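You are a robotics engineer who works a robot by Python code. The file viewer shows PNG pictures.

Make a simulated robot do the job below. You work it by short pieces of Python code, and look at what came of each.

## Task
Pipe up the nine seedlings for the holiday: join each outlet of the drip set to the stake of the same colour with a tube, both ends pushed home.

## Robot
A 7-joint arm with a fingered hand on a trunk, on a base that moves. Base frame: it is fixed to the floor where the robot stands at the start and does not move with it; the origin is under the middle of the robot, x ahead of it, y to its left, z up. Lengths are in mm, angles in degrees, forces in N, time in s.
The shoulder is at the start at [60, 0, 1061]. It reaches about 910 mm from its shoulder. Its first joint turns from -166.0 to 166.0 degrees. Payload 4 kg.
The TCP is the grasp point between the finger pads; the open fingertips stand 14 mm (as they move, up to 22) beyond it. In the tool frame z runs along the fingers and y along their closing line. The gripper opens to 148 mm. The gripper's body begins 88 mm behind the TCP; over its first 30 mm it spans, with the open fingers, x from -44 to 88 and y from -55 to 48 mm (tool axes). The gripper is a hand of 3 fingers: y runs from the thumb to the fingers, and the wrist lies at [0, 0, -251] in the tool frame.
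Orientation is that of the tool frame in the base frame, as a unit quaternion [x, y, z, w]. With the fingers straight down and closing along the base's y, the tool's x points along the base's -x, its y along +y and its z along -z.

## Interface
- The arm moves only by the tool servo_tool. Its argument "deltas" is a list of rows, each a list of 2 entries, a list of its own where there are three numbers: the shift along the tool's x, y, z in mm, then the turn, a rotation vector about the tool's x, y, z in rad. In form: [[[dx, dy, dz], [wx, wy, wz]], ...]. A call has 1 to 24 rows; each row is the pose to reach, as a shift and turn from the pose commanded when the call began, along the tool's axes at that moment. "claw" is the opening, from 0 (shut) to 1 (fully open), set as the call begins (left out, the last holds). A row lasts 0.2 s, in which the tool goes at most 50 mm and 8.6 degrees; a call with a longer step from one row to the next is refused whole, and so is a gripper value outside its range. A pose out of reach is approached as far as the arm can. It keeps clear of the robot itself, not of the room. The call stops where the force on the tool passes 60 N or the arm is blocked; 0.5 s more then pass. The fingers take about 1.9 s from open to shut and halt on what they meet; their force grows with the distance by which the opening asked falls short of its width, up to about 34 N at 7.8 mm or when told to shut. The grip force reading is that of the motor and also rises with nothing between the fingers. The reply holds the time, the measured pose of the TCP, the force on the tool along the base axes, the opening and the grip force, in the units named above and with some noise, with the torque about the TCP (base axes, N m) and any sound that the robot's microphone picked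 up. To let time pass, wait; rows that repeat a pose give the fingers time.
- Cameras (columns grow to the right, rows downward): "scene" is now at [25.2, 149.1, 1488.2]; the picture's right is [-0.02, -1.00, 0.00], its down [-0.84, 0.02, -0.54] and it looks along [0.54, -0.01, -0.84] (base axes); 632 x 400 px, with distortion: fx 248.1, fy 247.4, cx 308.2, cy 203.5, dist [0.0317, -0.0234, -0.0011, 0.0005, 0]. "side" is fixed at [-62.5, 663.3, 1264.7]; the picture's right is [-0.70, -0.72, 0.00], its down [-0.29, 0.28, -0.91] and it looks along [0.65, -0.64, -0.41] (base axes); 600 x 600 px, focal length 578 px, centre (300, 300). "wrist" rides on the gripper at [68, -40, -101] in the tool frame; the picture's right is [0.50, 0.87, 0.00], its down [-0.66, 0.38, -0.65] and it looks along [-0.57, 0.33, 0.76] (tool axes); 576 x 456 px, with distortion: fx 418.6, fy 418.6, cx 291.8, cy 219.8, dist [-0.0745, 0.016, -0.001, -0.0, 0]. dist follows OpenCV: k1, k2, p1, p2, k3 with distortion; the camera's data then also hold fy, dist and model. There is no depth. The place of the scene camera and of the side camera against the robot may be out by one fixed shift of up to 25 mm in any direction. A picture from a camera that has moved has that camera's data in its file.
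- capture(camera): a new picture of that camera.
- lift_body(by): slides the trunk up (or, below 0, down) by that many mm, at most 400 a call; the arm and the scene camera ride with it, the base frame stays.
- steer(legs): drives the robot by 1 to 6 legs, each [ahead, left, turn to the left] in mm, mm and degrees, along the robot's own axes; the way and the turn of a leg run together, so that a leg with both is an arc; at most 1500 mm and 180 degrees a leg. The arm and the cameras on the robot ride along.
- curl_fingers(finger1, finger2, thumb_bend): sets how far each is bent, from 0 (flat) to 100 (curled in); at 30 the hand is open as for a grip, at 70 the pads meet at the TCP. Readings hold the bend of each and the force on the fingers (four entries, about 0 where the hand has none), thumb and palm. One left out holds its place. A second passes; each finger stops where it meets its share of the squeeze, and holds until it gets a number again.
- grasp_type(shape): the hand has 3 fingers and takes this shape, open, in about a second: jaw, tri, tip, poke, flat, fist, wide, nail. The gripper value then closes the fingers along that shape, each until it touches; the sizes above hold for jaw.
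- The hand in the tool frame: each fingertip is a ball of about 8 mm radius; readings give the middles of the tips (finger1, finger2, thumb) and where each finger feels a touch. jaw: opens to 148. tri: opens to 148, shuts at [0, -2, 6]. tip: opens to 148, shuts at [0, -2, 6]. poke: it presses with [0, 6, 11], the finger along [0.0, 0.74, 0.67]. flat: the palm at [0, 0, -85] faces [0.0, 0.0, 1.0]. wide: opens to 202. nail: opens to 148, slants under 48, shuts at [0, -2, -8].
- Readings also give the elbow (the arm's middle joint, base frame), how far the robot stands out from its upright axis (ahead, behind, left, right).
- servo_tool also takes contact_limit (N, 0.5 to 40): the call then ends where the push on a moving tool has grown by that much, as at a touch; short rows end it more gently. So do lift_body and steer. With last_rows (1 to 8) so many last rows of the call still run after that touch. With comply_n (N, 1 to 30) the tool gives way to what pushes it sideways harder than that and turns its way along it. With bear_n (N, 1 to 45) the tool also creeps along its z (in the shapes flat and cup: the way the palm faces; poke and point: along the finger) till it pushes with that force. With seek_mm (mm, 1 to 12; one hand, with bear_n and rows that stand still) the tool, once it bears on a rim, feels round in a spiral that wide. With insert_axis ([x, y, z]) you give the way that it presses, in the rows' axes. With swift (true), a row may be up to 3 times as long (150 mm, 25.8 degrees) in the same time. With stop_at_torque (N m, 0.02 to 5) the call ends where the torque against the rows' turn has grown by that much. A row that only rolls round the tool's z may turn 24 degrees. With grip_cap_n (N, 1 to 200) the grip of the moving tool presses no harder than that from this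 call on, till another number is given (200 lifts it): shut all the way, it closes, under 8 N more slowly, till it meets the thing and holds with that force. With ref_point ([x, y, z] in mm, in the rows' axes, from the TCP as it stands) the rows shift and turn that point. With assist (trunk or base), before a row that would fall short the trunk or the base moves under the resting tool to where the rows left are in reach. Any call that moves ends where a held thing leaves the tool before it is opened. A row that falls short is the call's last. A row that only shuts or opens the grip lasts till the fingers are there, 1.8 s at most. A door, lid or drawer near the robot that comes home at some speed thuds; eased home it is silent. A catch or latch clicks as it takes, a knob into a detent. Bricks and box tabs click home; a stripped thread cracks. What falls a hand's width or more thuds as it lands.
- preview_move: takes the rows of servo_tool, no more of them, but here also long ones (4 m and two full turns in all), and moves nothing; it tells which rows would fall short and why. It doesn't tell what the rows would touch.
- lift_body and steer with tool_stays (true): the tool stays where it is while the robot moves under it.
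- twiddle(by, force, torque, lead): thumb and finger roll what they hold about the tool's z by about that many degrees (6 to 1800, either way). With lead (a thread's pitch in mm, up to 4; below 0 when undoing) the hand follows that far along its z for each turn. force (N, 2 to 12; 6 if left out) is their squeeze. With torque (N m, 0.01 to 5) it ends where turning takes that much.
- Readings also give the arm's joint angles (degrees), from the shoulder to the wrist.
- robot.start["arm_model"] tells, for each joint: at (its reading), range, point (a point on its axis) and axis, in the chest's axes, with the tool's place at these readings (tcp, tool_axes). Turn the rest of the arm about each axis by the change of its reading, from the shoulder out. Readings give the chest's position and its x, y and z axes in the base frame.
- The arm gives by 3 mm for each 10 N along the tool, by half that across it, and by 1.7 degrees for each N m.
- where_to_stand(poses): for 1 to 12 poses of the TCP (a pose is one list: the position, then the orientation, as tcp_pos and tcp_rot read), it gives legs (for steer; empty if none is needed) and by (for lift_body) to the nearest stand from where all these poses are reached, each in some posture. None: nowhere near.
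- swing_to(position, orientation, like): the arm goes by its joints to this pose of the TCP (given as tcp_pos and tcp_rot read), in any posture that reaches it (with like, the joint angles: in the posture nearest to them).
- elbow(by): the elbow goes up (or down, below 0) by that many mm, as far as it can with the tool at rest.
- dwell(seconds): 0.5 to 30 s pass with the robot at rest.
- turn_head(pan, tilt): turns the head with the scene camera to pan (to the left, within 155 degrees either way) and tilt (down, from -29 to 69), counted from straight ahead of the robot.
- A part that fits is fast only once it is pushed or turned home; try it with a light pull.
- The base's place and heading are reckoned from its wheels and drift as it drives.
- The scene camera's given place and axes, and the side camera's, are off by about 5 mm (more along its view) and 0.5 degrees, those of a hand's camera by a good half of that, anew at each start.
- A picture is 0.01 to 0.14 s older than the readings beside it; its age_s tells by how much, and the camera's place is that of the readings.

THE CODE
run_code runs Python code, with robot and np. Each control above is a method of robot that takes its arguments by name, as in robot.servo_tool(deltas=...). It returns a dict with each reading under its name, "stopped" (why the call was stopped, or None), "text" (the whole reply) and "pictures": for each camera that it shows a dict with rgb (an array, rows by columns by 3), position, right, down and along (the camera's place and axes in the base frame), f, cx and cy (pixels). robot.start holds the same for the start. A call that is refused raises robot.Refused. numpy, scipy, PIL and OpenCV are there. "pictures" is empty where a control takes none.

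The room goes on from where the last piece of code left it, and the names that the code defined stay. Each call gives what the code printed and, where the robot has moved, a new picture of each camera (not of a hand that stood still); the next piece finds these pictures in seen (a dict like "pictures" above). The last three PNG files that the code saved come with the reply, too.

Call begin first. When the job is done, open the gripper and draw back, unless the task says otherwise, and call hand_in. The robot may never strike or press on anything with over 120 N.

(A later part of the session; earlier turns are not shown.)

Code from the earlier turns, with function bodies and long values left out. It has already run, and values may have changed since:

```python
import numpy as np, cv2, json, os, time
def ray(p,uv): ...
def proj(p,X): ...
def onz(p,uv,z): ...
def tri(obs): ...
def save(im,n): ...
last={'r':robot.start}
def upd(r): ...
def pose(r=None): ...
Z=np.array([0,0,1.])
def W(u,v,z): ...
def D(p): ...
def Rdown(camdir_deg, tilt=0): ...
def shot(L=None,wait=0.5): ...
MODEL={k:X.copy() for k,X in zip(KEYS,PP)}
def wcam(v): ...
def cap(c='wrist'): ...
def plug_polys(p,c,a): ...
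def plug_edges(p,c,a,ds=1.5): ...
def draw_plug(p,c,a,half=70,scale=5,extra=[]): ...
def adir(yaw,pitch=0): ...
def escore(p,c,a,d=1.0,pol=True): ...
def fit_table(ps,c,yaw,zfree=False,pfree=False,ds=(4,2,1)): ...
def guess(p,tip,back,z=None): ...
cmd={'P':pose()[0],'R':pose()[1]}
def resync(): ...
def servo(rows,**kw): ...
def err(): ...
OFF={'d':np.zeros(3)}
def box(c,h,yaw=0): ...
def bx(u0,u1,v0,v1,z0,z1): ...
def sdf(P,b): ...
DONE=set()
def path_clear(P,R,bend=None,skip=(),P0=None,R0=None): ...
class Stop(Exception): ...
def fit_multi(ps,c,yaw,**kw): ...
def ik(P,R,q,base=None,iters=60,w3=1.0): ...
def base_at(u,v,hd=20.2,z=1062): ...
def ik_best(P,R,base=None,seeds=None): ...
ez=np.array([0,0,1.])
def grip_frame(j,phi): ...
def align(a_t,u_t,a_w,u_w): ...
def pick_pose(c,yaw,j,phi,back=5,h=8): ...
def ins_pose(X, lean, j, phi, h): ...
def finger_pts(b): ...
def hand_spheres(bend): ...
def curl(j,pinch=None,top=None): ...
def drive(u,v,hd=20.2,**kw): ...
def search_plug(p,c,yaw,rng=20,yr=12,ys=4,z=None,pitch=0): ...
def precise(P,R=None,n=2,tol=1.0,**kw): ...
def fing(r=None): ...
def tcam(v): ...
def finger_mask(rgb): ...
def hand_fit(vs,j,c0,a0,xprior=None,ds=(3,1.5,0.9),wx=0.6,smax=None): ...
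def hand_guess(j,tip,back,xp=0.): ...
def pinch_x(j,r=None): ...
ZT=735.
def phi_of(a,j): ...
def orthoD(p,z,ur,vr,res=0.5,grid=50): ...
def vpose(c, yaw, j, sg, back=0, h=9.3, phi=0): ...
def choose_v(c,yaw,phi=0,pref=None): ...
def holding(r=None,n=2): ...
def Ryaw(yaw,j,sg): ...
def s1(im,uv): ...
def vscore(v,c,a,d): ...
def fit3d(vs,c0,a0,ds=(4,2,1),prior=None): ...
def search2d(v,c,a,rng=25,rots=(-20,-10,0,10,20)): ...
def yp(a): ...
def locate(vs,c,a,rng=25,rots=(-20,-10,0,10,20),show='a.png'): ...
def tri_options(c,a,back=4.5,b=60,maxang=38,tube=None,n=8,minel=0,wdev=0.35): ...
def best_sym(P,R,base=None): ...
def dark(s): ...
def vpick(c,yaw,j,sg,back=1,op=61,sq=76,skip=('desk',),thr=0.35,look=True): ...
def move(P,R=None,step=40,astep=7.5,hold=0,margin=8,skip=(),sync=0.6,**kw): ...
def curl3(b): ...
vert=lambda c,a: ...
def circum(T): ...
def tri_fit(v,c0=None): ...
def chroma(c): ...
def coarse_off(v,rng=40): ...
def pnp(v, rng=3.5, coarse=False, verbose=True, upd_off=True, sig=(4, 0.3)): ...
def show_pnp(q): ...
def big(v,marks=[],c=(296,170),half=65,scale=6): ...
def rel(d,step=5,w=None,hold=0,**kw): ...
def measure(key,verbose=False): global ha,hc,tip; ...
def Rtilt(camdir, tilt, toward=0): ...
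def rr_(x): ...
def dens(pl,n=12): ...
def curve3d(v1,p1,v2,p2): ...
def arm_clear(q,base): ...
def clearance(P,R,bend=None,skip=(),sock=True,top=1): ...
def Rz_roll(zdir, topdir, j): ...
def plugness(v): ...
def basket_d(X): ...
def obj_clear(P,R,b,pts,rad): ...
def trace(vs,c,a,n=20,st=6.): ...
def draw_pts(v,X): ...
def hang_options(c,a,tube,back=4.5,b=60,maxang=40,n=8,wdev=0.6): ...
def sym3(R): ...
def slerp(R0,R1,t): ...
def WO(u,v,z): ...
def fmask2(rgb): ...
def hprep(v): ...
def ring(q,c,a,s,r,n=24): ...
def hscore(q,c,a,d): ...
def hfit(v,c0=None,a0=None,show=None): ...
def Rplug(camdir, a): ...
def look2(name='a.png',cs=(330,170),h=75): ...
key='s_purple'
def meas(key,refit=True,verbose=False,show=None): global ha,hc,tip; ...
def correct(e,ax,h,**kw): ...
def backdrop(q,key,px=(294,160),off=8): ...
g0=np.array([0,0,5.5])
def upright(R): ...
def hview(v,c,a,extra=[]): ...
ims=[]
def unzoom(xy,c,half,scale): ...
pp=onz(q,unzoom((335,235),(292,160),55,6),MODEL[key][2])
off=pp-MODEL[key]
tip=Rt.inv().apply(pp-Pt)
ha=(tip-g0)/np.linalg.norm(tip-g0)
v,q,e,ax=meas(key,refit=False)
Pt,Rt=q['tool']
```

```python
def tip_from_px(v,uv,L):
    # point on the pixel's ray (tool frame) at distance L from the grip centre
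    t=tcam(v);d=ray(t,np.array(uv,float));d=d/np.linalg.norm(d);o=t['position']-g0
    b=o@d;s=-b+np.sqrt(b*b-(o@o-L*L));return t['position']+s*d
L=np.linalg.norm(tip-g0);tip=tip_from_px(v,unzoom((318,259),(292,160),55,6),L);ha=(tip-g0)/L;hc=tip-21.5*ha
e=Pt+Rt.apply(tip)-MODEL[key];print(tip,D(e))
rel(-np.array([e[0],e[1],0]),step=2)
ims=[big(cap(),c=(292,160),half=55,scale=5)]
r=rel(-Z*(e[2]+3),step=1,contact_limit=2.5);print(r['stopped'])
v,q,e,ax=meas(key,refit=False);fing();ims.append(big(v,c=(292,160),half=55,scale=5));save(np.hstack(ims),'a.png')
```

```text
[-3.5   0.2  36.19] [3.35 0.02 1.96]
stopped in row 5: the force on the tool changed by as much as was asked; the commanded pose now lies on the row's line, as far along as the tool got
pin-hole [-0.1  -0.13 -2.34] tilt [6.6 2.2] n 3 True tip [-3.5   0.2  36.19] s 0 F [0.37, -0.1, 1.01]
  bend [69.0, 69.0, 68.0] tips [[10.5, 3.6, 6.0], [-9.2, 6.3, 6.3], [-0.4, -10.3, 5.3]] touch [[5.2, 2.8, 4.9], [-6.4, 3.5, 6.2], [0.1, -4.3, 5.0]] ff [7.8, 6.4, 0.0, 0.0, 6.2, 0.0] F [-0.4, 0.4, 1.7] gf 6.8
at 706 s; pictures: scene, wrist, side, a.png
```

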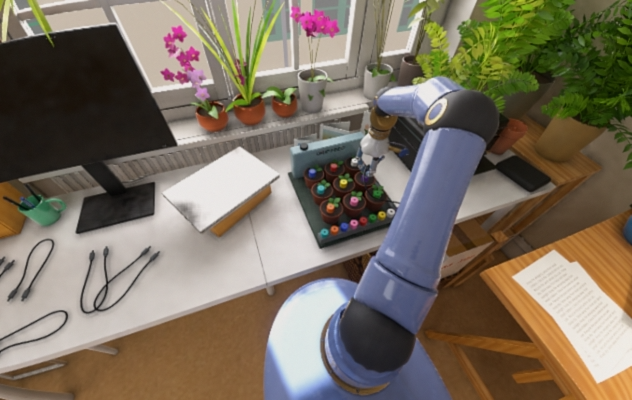

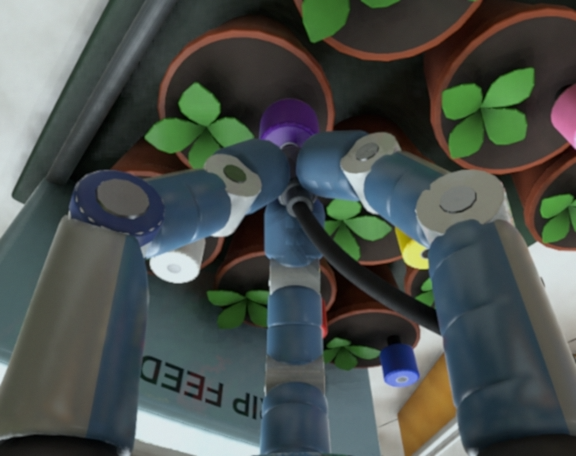

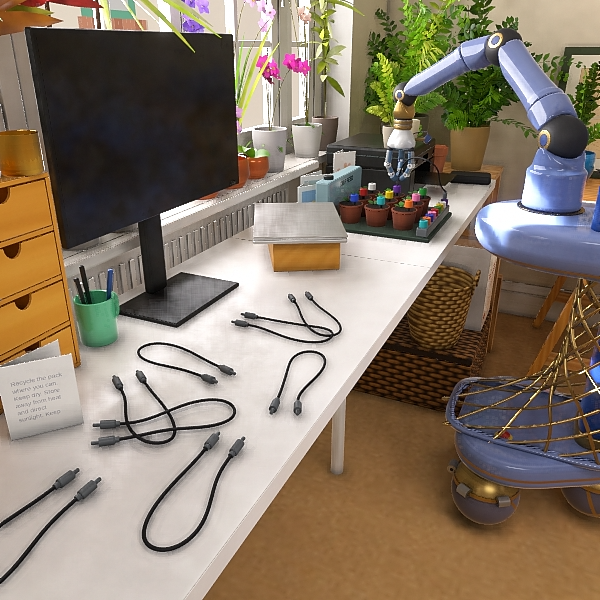

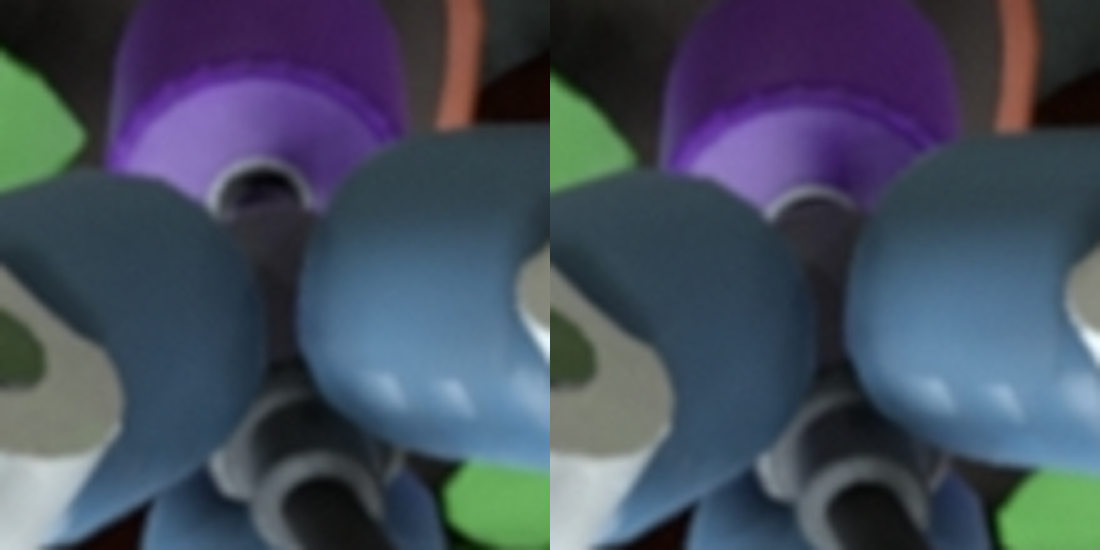

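```python
def gripoff(key,v=None):
    v=v or cap();q,n=pnp(v,verbose=False)
    Pt,Rt=q['tool'] if n>=1 else (pose()[0]-OFF['d'],pose()[1])
    cc,rr=circum(last['r']['fingertips']);gg=np.r_[cc*(0.5 if np.linalg.norm(cc)<2 else 0.9),5.5]
    return Pt+Rt.apply(gg)-MODEL[key],n,v
def push(key,capn=14,fmax=19,maxd=17,lat=True):
    g,n,v=gripoff(key);h0=g[2];print('start',D(g),n)
    rel(-np.array([g[0],g[1],0])*(1 if lat else 0)-Z*0.5,step=1.5,hold=1,claw=0,grip_cap_n=capn)
    snap=False;ims=[];tot=0.5;fl=np.zeros(3)
    while tot<maxd:
        r=rel(-Z*1.5+fl,hold=2);tot+=1.5;F=np.array(r.get('mean force') or r['contact_force']);g,n,v=gripoff(key)
        fl=np.clip(np.array([F[0],F[1],0])*0.12,-0.5,0.5)
        snap|='snap' in r['text'] or 'click' in r['text']
        print(round(tot,1),'F',D(F).round(1),'grip',D(g).round(1),n,r['finger forces'][:2],r['finger forces'][4],'SNAP' if snap else '')
        if not holding(n=3) and not snap: print('grip lost');break
        if F[2]>fmax or (snap and F[2]>13.5): break
    return snap,v
snap,v=push(key);save(big(v,c=(292,160),half=55,scale=5),'a.png')
```

```text
start [-3.72 -1.   28.39] 3
2.0 F [-1.8 -1.9  2.5] grip [-1.3  0.8 28.5] 3 [15.2, 11.7] 13.5 
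3.5 F [-1.6 -1.4  3.5] grip [-1.1  1.2 26.8] 2 [15.1, 12.1] 13.6 
5.0 F [-2.  -1.4  4.4] grip [-1.   0.1 26.1] 3 [15.6, 12.4] 13.5 
6.5 F [-1.8 -0.7  5.8] grip [-1.3 -0.  25.4] 3 [15.4, 12.8] 13.3 
8.0 F [-1.7 -0.5  8.3] grip [-1.8 -0.3 24.6] 2 [15.5, 12.9] 13.5 
9.5 F [-1.2 -0.8 10.9] grip [ 3.   2.5 22.4] 2 [15.6, 13.2] 13.6 
11.0 F [-1.4 -0.6  8. ] grip [ 4.1  3.6 17.9] 2 [15.5, 12.7] 13.5 
  >> ['heard: snap']
12.5 F [-1.7 -1.1  8.3] grip [ 2.4  7.3 18.9] 2 [16.1, 13.7] 12.8 SNAP
14.0 F [-1.7 -1.2 10.6] grip [ 2.2  7.6 18.9] 2 [16.5, 14.3] 13.3 SNAP
15.5 F [-0.8 -2.3 13.8] grip [ 2.2  7.5 18.5] 3 [16.9, 15.2] 15.0 SNAP
at 714 s; pictures: scene, wrist, side, a.png
```

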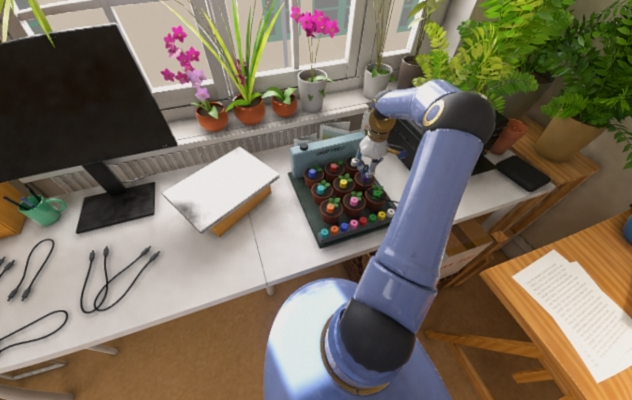

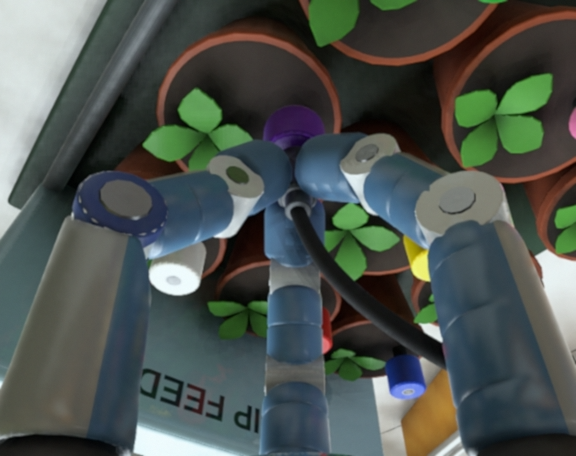

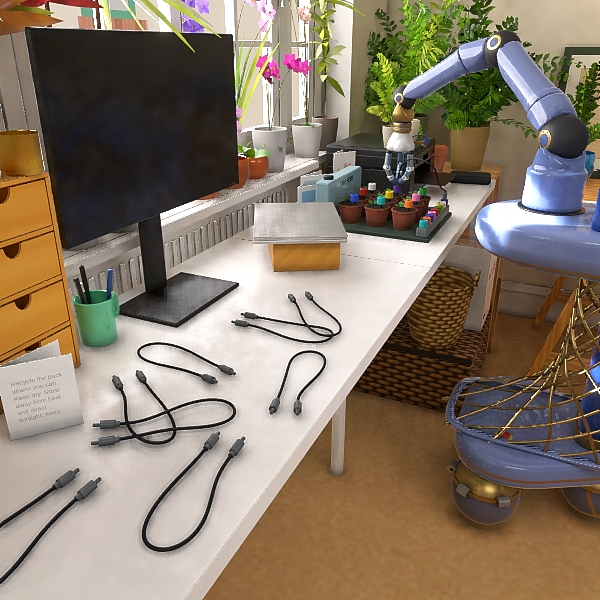

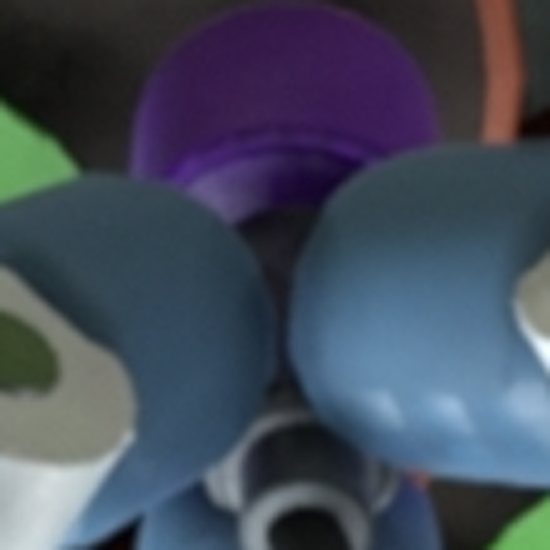

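```python
def unload():
    for i in range(8):
        F=last['r'].get('mean force') or last['r']['contact_force']
        if F[2]<2.5: break
        rel(Z*min(3,0.33*(F[2]-1)),hold=2)
    print('F',last['r'].get('mean force'))
unload();curl3(64);curl3(57);DONE.add(key)
rel(Z*45,step=6,contact_limit=3);v=shot();ims=[v['rgb']]
q,n=pnp(v,coarse=True)
r=rel(Z*80+adir(-20)*10,step=10,contact_limit=3);print(r['stopped']);ims.append(shot()['rgb'])
save(np.hstack(ims),'b.png');look2()
```

```text
F [2.4, -0.67, 0.48]
coarse [-9.76 -4.83  0.  ] 3.2
pnp n 4 inl 3 med 0.12 dx [-0.01 -2.11 -0.05] [0.03 0.13 0.37]
None
at 726 s; pictures: scene, wrist, side, b.png, a.png
```

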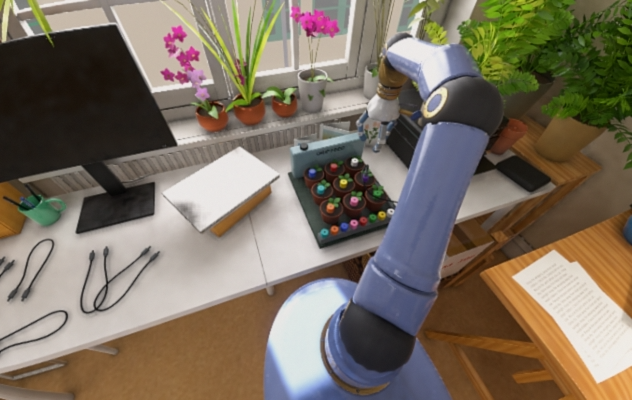

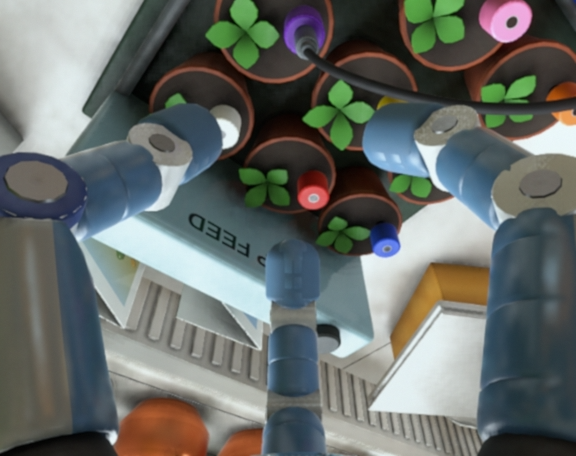

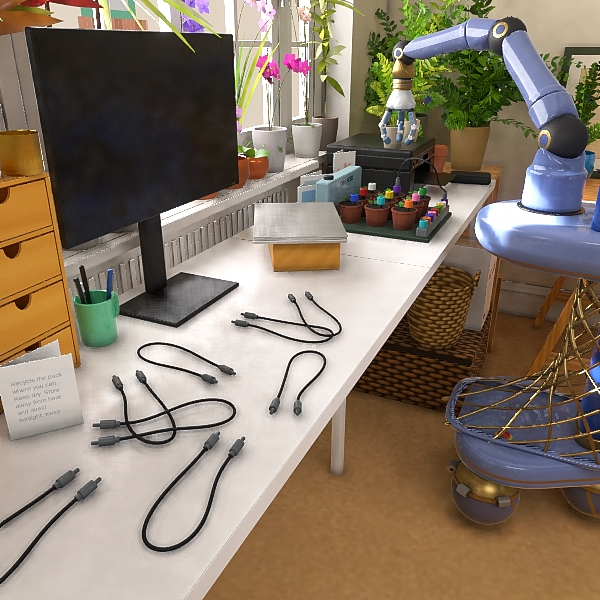

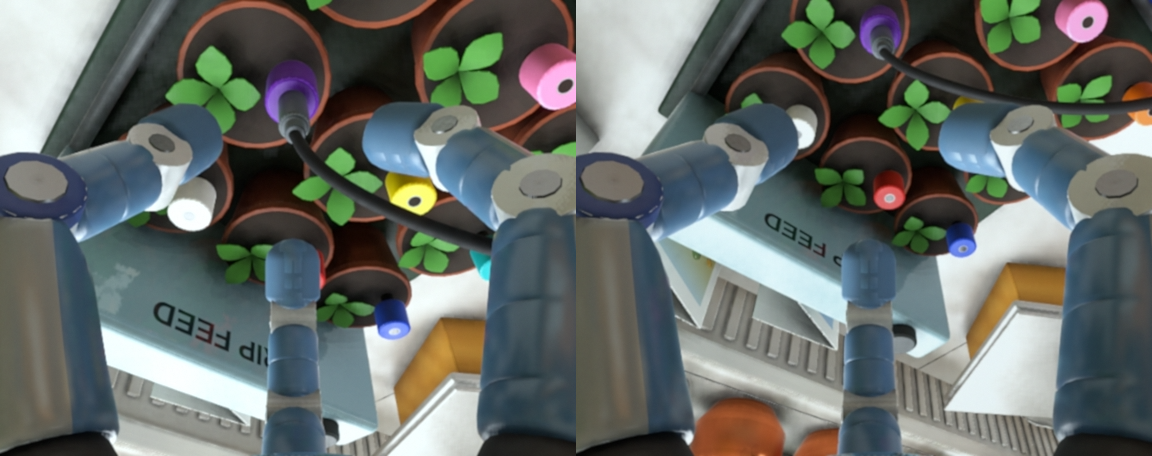

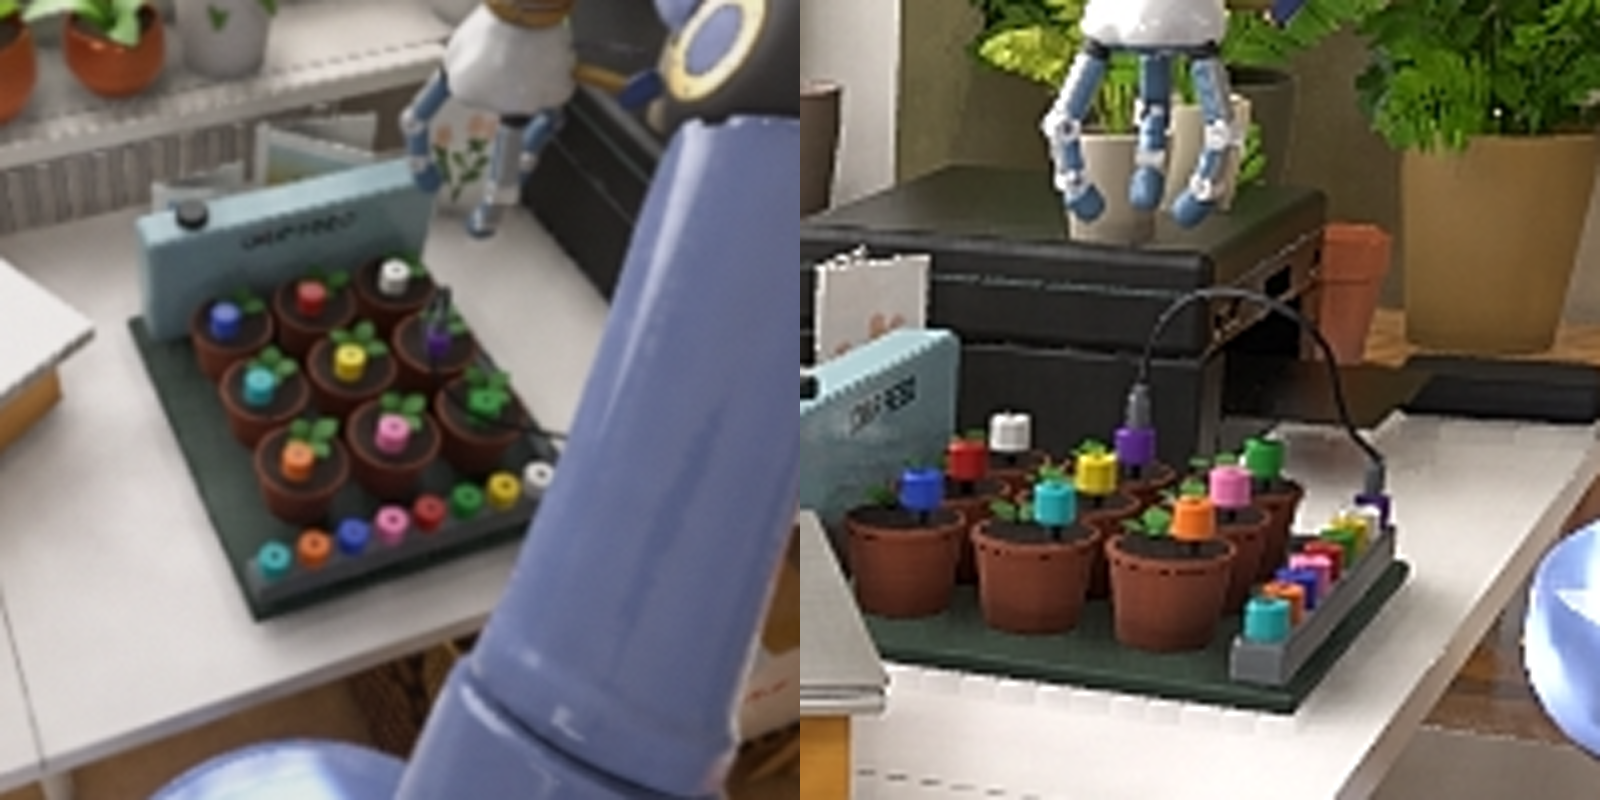

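```python
curl3(35)
move(WO(600,-1180,1050),Rdown(20))
VA=[]
move(WO(520,-1180,1030),Rdown(0));shot(VA)
move(WO(570,-1090,1030),Rdown(-70));shot(VA)
for v in VA: pnp(v)
save(np.hstack([v['rgb'] for v in VA]),'a.png');look2('b.png')
```

```text
pnp n 14 inl 14 med 0.01 dx [ 0.35 -1.62  0.14] [ 0.01 -0.03  0.41]
pnp n 7 inl 7 med 0.04 dx [-1.01 -0.8  -0.03] [ 0.04 -0.12  0.46]
at 733 s; pictures: scene, wrist, side, a.png, b.png
```

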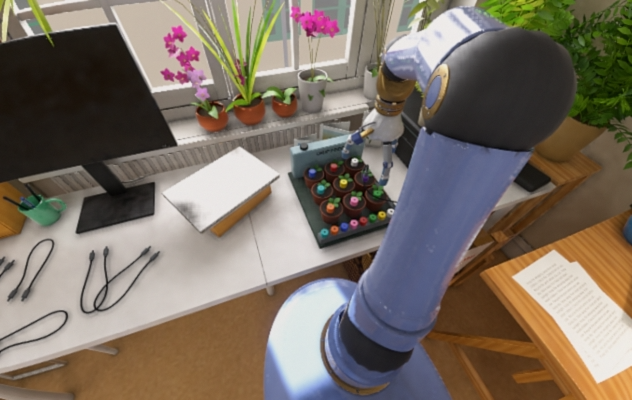

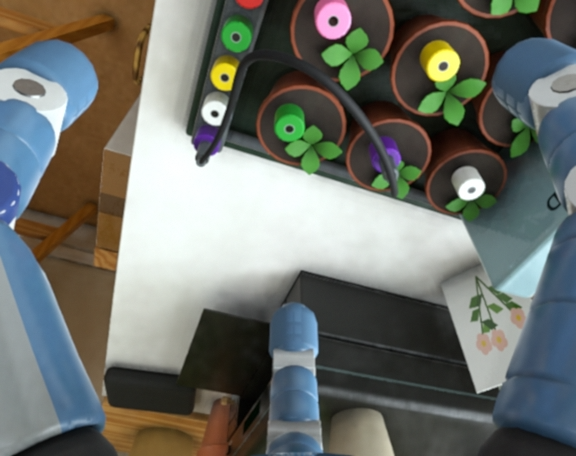

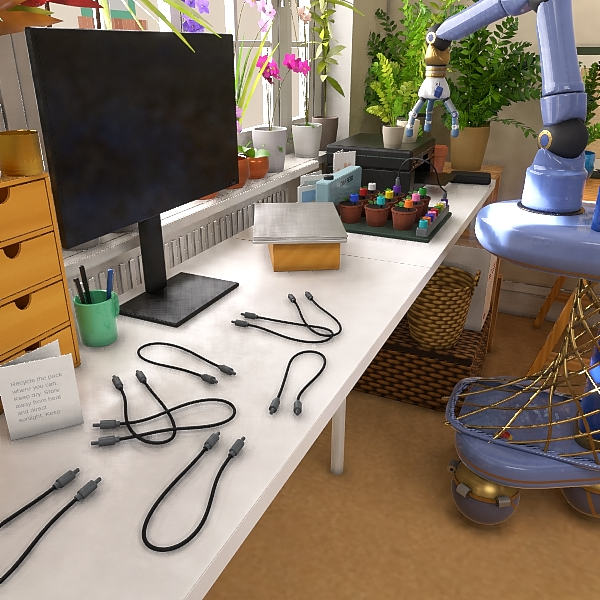

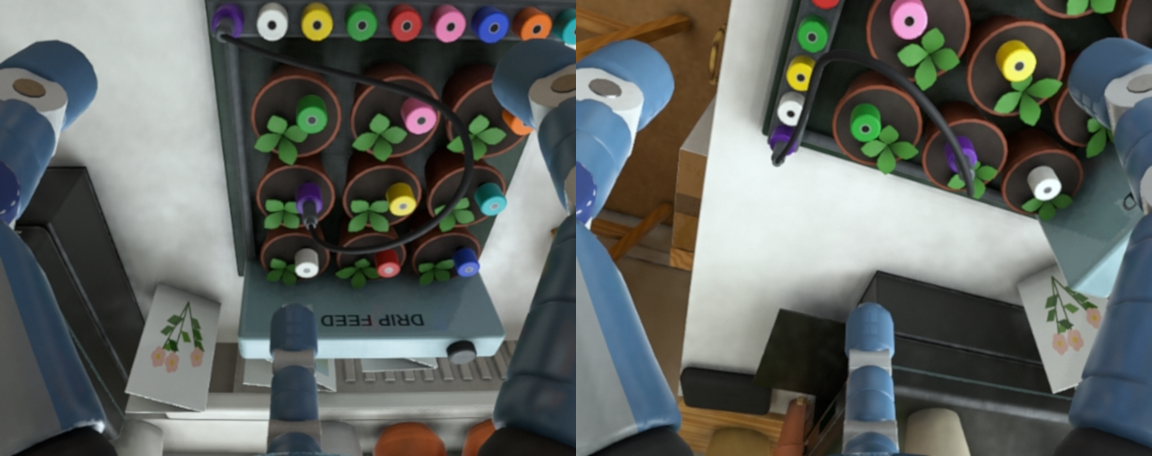

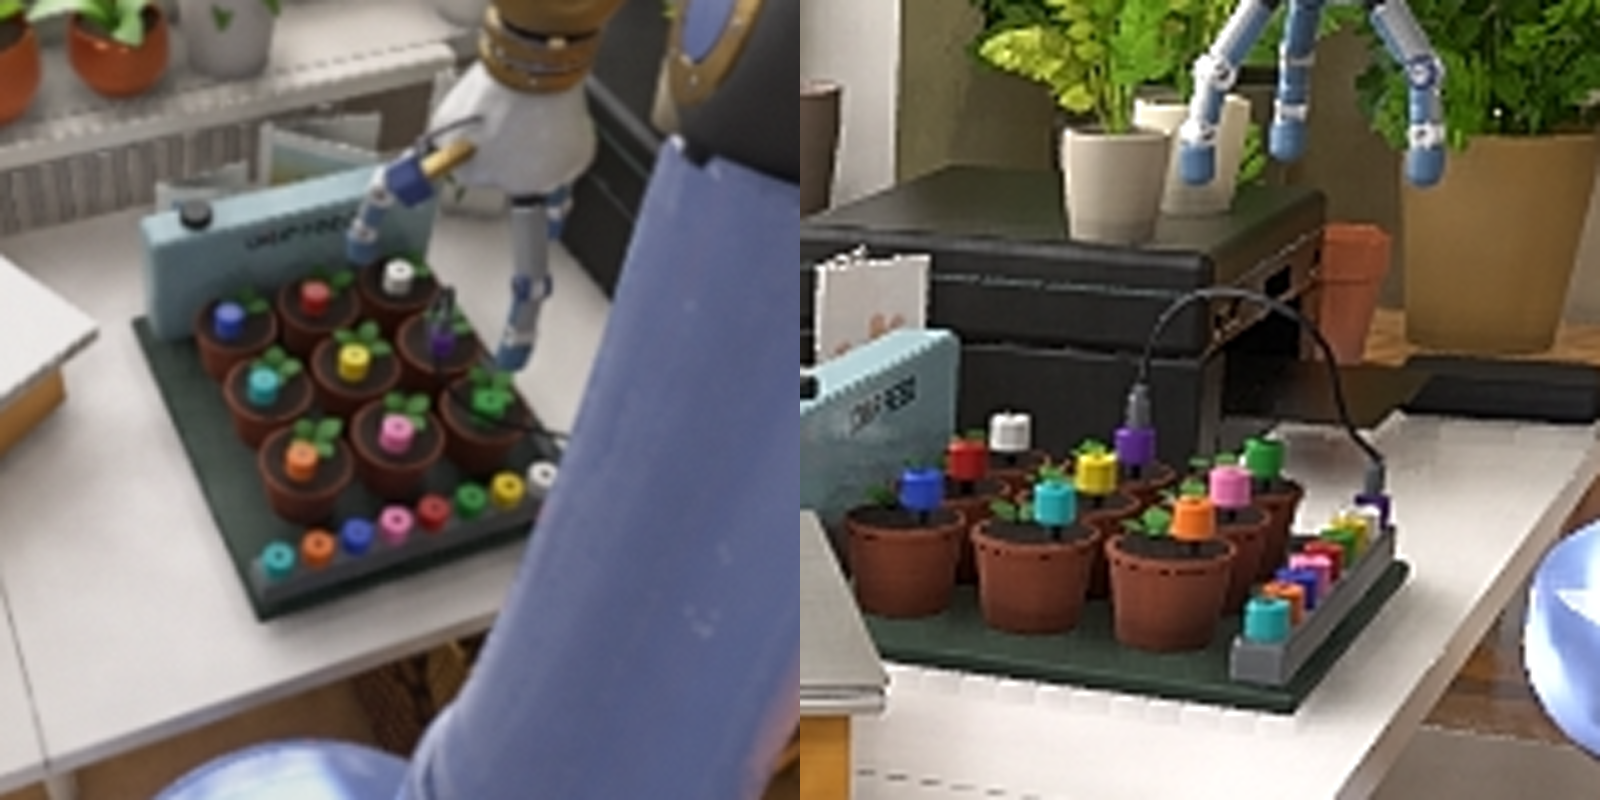

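```python
from scipy.interpolate import splprep, splev
def spl(P,n=200):
    P=np.array(P,float);tck,u_=splprep(P.T,s=0,k=min(3,len(P)-1));return np.array(splev(np.linspace(0,1,n),tck)).T
pa=spl([(311,222),(316,238),(335,249),(370,248),(420,230),(455,198),(469,160),(460,125),(430,101),(370,82),(300,62),(221,37)])
pb=spl([(394,194),(393,178),(379,142),(350,104),(315,73),(280,59),(255,55),(244,65),(233,100),(221,135),(200,162)])
QA=[pnp(v,verbose=False)[0] for v in VA]
def match(qa,pa,qb,pb):
    ra=np.array([ray(qa,p) for p in pa]);rb=np.array([ray(qb,p) for p in pb]);b=qb['position']-qa['position']
    n=np.cross(ra[:,None],rb[None]);C=np.abs(n@b)/np.linalg.norm(n,axis=2)
    A=np.full(C.shape,1e9);A[0,0]=C[0,0]
    for i in range(len(pa)):
        for j in range(len(pb)):
            if i or j: A[i,j]=C[i,j]+min(A[i-1,j]+0.3 if i else 1e9,A[i,j-1]+0.3 if j else 1e9,A[i-1,j-1] if i and j else 1e9)
    i,j=len(pa)-1,len(pb)-1;out=[]
    while i or j:
        out.append(tri([(qa,pa[i]),(qb,pb[j])])[0])
        o=[(A[i-1,j-1] if i and j else 1e9,i-1,j-1),(A[i-1,j]+0.3 if i else 1e9,i-1,j),(A[i,j-1]+0.3 if j else 1e9,i,j-1)];_,i,j=min(o)
    return np.array(out[::-1])
X=match(QA[0],pa,QA[1],pb);from scipy.ndimage import gaussian_filter1d as gf1
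Xs=gf1(X,4,axis=0,mode='nearest');Ls=np.r_[0,np.cumsum(np.linalg.norm(np.diff(Xs,axis=0),axis=1))];print(Ls[-1])
ARCH=np.array([np.interp(np.linspace(0,Ls[-1],17),Ls,Xs[:,i]) for i in range(3)]).T;print(D(ARCH).round())
```

```text
372.3526000497376
[[  675. -1165.   878.]
 [  667. -1155.   898.]
 [  657. -1143.   915.]
 [  644. -1128.   927.]
 [  629. -1112.   935.]
 [  612. -1098.   941.]
 [  592. -1087.   943.]
 [  569. -1082.   939.]
 [  551. -1087.   928.]
 [  544. -1099.   909.]
 [  543. -1117.   894.]
 [  544. -1135.   880.]
 [  545. -1152.   864.]
 [  545. -1170.   849.]
 [  544. -1188.   835.]
 [  542. -1208.   823.]
 [  535. -1230.   822.]]
at 733 s; pictures: none, as the robot has not moved
```

```python
Rf=Rdown(-110);curl3(48)
move(WO(590,-1088,1000),Rf);move(WO(590,-1088,915),Rf,step=15,contact_limit=3)
ims=[cap()['rgb']];curl3(70);ims.append(cap()['rgb'])
mid=W(605,-1198,845)+adir(25)*28+OFF['d']
for th in (30,10,-10,-30,-48):
    t=np.radians(th);move(mid+148*(adir(115)*np.sin(t)+Z*np.cos(t))-Z*25,Rf,step=12)
    if th in(-10,): ims.append(cap()['rgb'])
save(np.hstack(ims),'b.png');look2();fing()
```

```text
bend [69.0, 69.0, 70.0] tips [[8.1, 2.5, 5.7], [-7.1, 4.8, 5.7], [0.1, -8.8, 5.8]] touch None ff [0.0, 0.0, 0.0, 0.0, 0.1, 0.0] F [-0.6, 1.6, -0.3] gf 0.0
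at 748 s; pictures: scene, wrist, side, b.png, a.png
```

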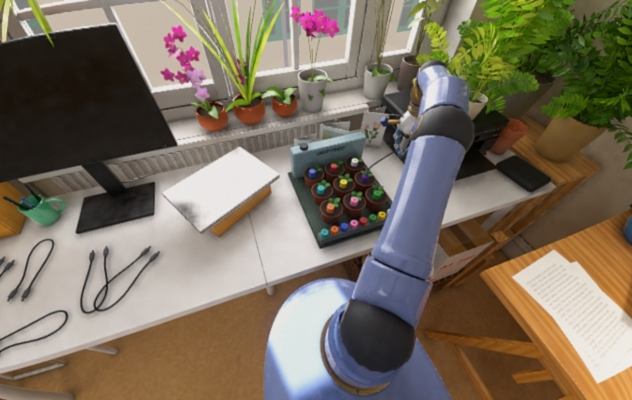

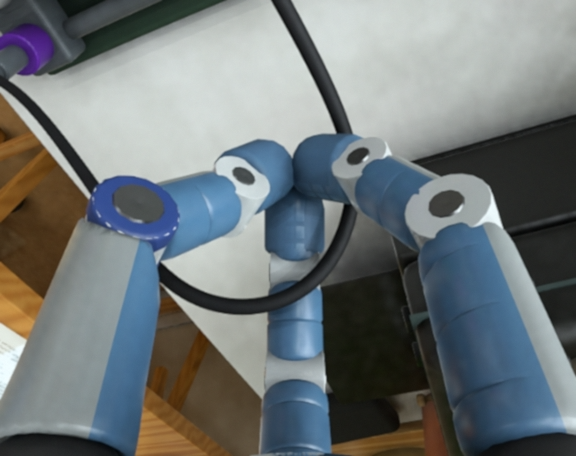

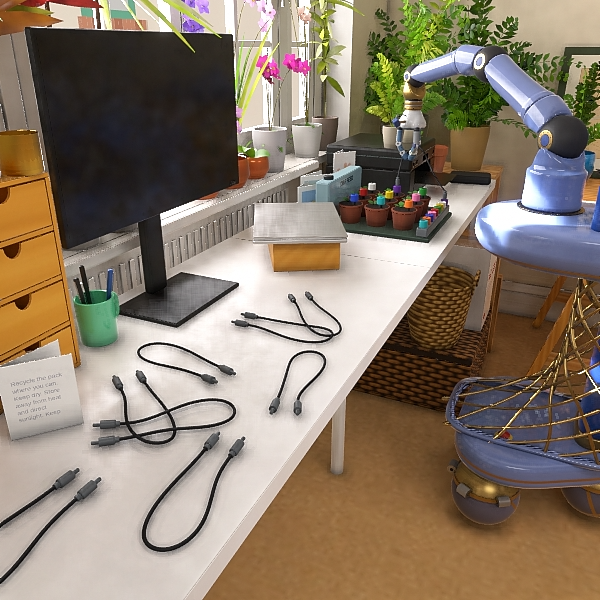

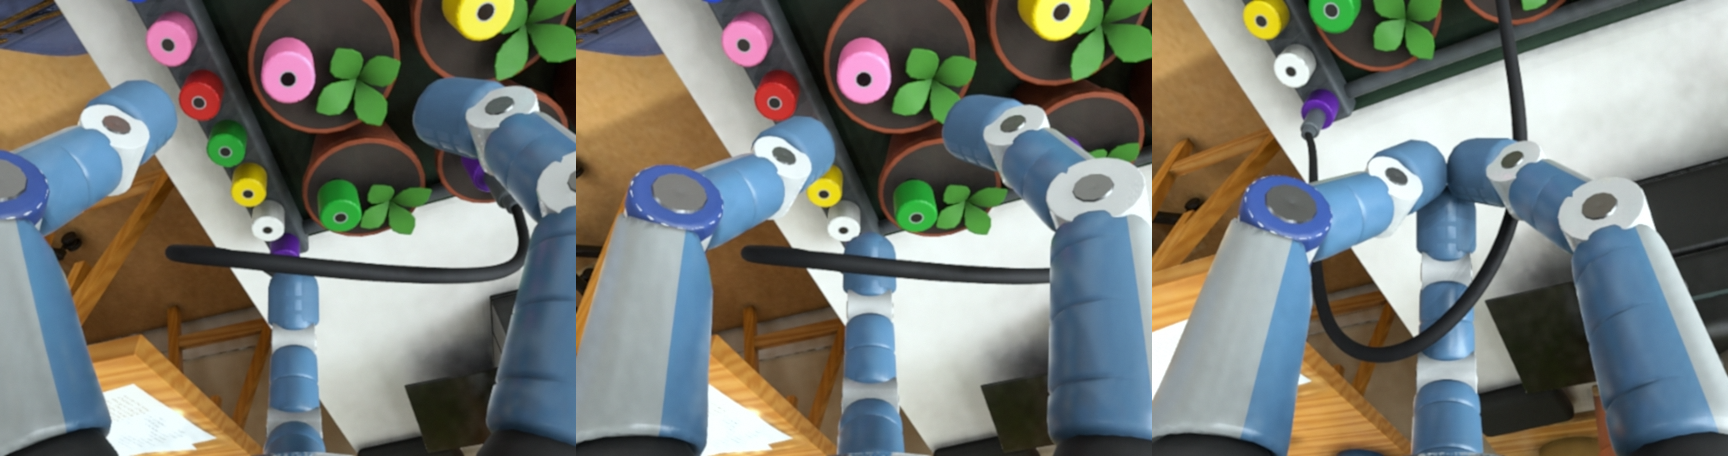

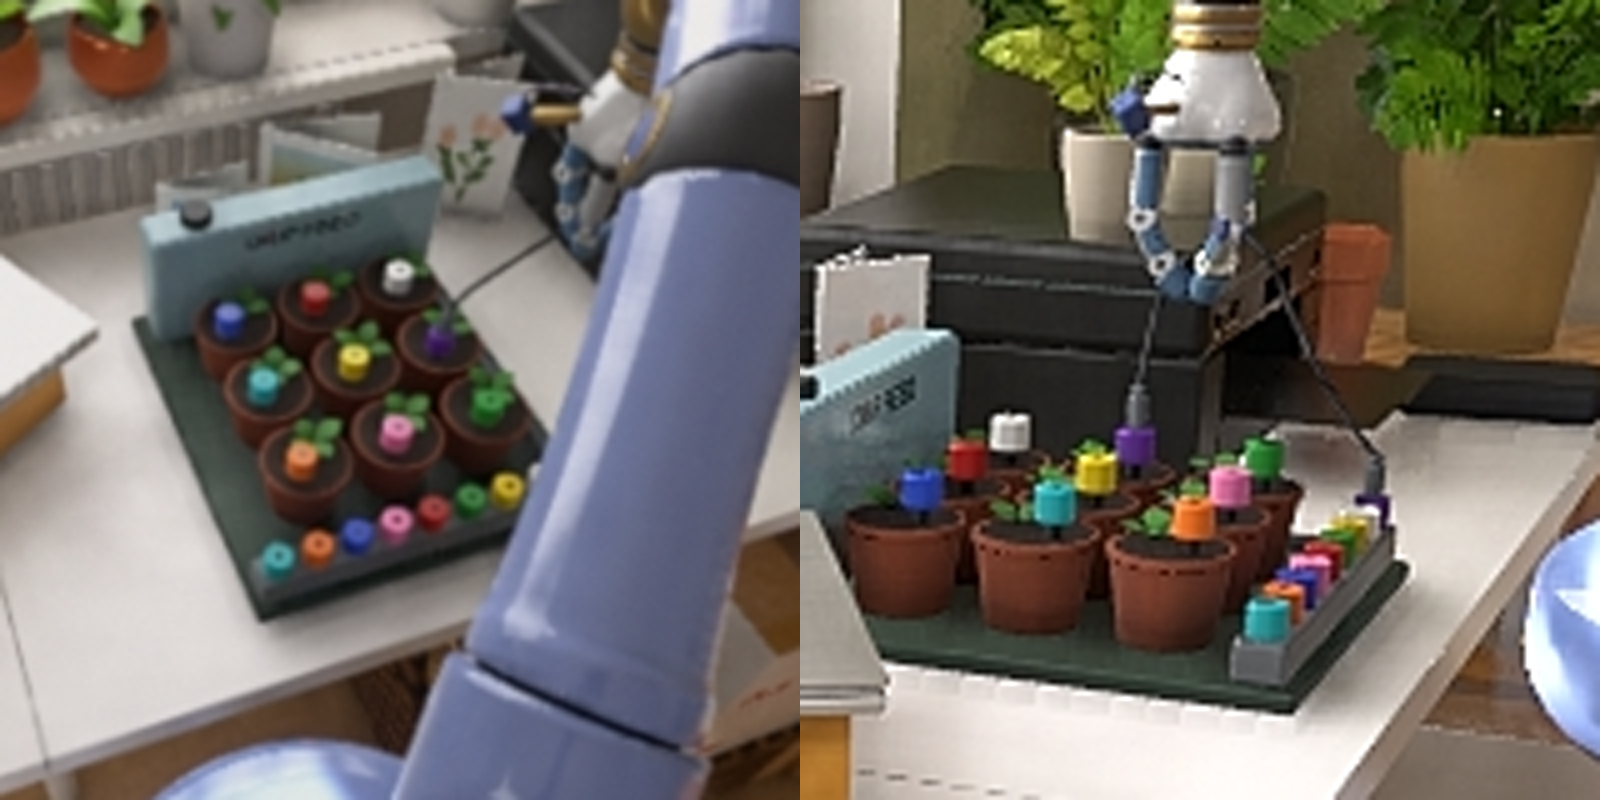

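```python
curl3(35);upd(robot.dwell(seconds=1));im=cap()['rgb']
move(cmd['P']+Z*110,Rf,step=12,contact_limit=3)
VA=[]
move(WO(570,-1160,1030),Rdown(-70));shot(VA)
move(WO(520,-1260,1030),Rdown(0));shot(VA)
QA=[pnp(v)[0] for v in VA]
save(np.hstack([im]+[v['rgb'] for v in VA]),'a.png');look2('b.png')
```

```text
pnp n 3 inl 3 med 0.09 dx [-0.16 -0.41 -0.6 ] [ 0.05 -0.03  0.52]
pnp n 11 inl 8 med 0.07 dx [-0.29  0.64  0.29] [-0.28 -0.19  0.39]
at 762 s; pictures: scene, wrist, side, a.png, b.png
```

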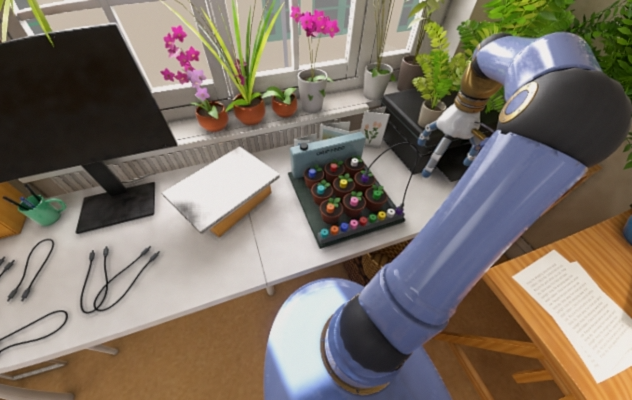

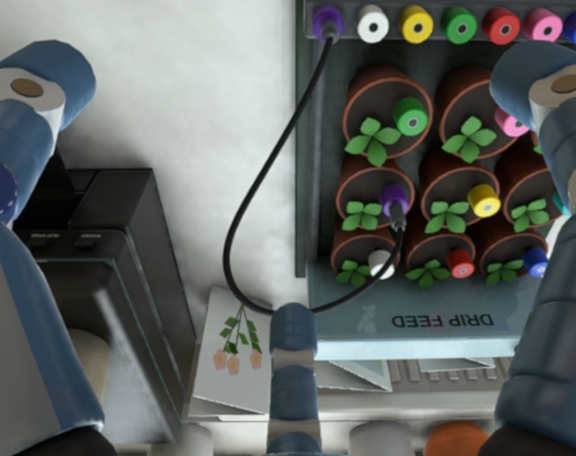

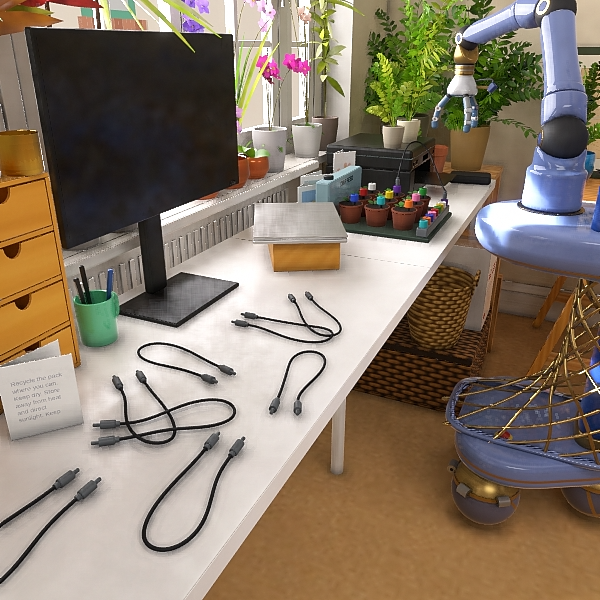

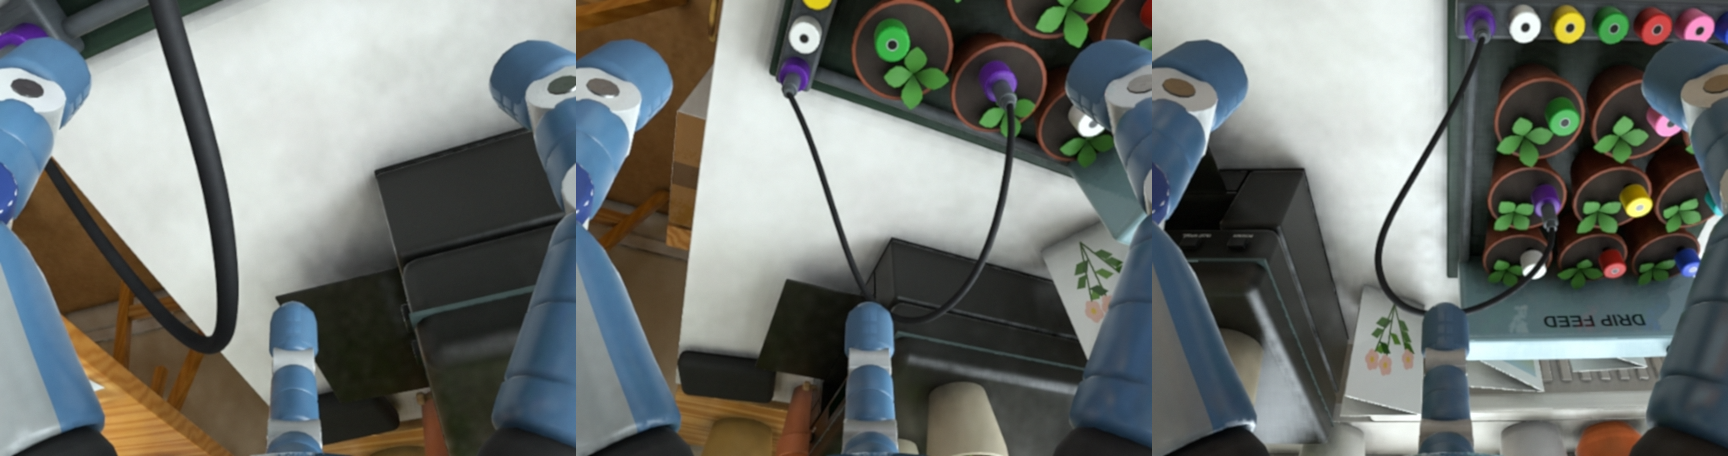

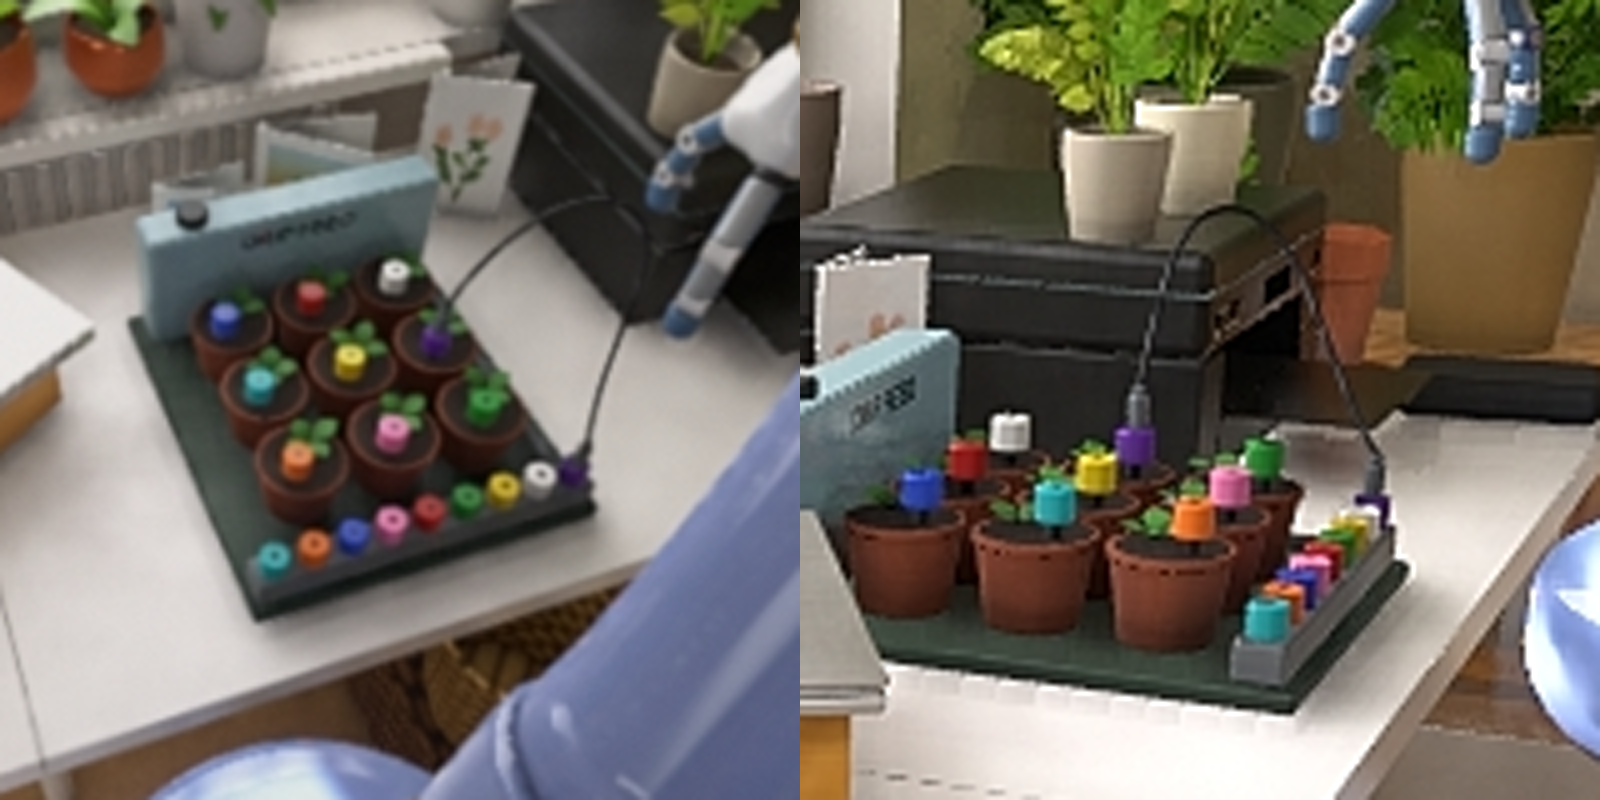

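```python
def base_uv():
    x,y,h=last['r']['robot x, y, heading'];return D([x,y,0])[:2]
move(WO(600,-950,1070),Rdown(0));drive(40,-890);drive(40,-330)
upd(robot.turn_head(pan=0,tilt=55))
SVY=[]
for uu,vv_ in ((520,-380),(520,-130)):
    move(W(uu,vv_,1030),Rtilt(0,-12));shot(SVY)
print(last['r']['joint angles'])
save(np.hstack([orthoD(SVY[1],ZT+3,(430,900),(-250,200),res=0.7),orthoD(SVY[0],ZT+3,(430,900),(-620,-150),res=0.7)]),'a.png')
```

```text
base [  41.53 -886.25] 20.0 None
base [  44.33 -345.78] 20.0 None
[5.0, 35.6, 46.6, 77.3, -18.0, 86.8, -19.5]
at 774 s; pictures: scene, wrist, side, a.png
```

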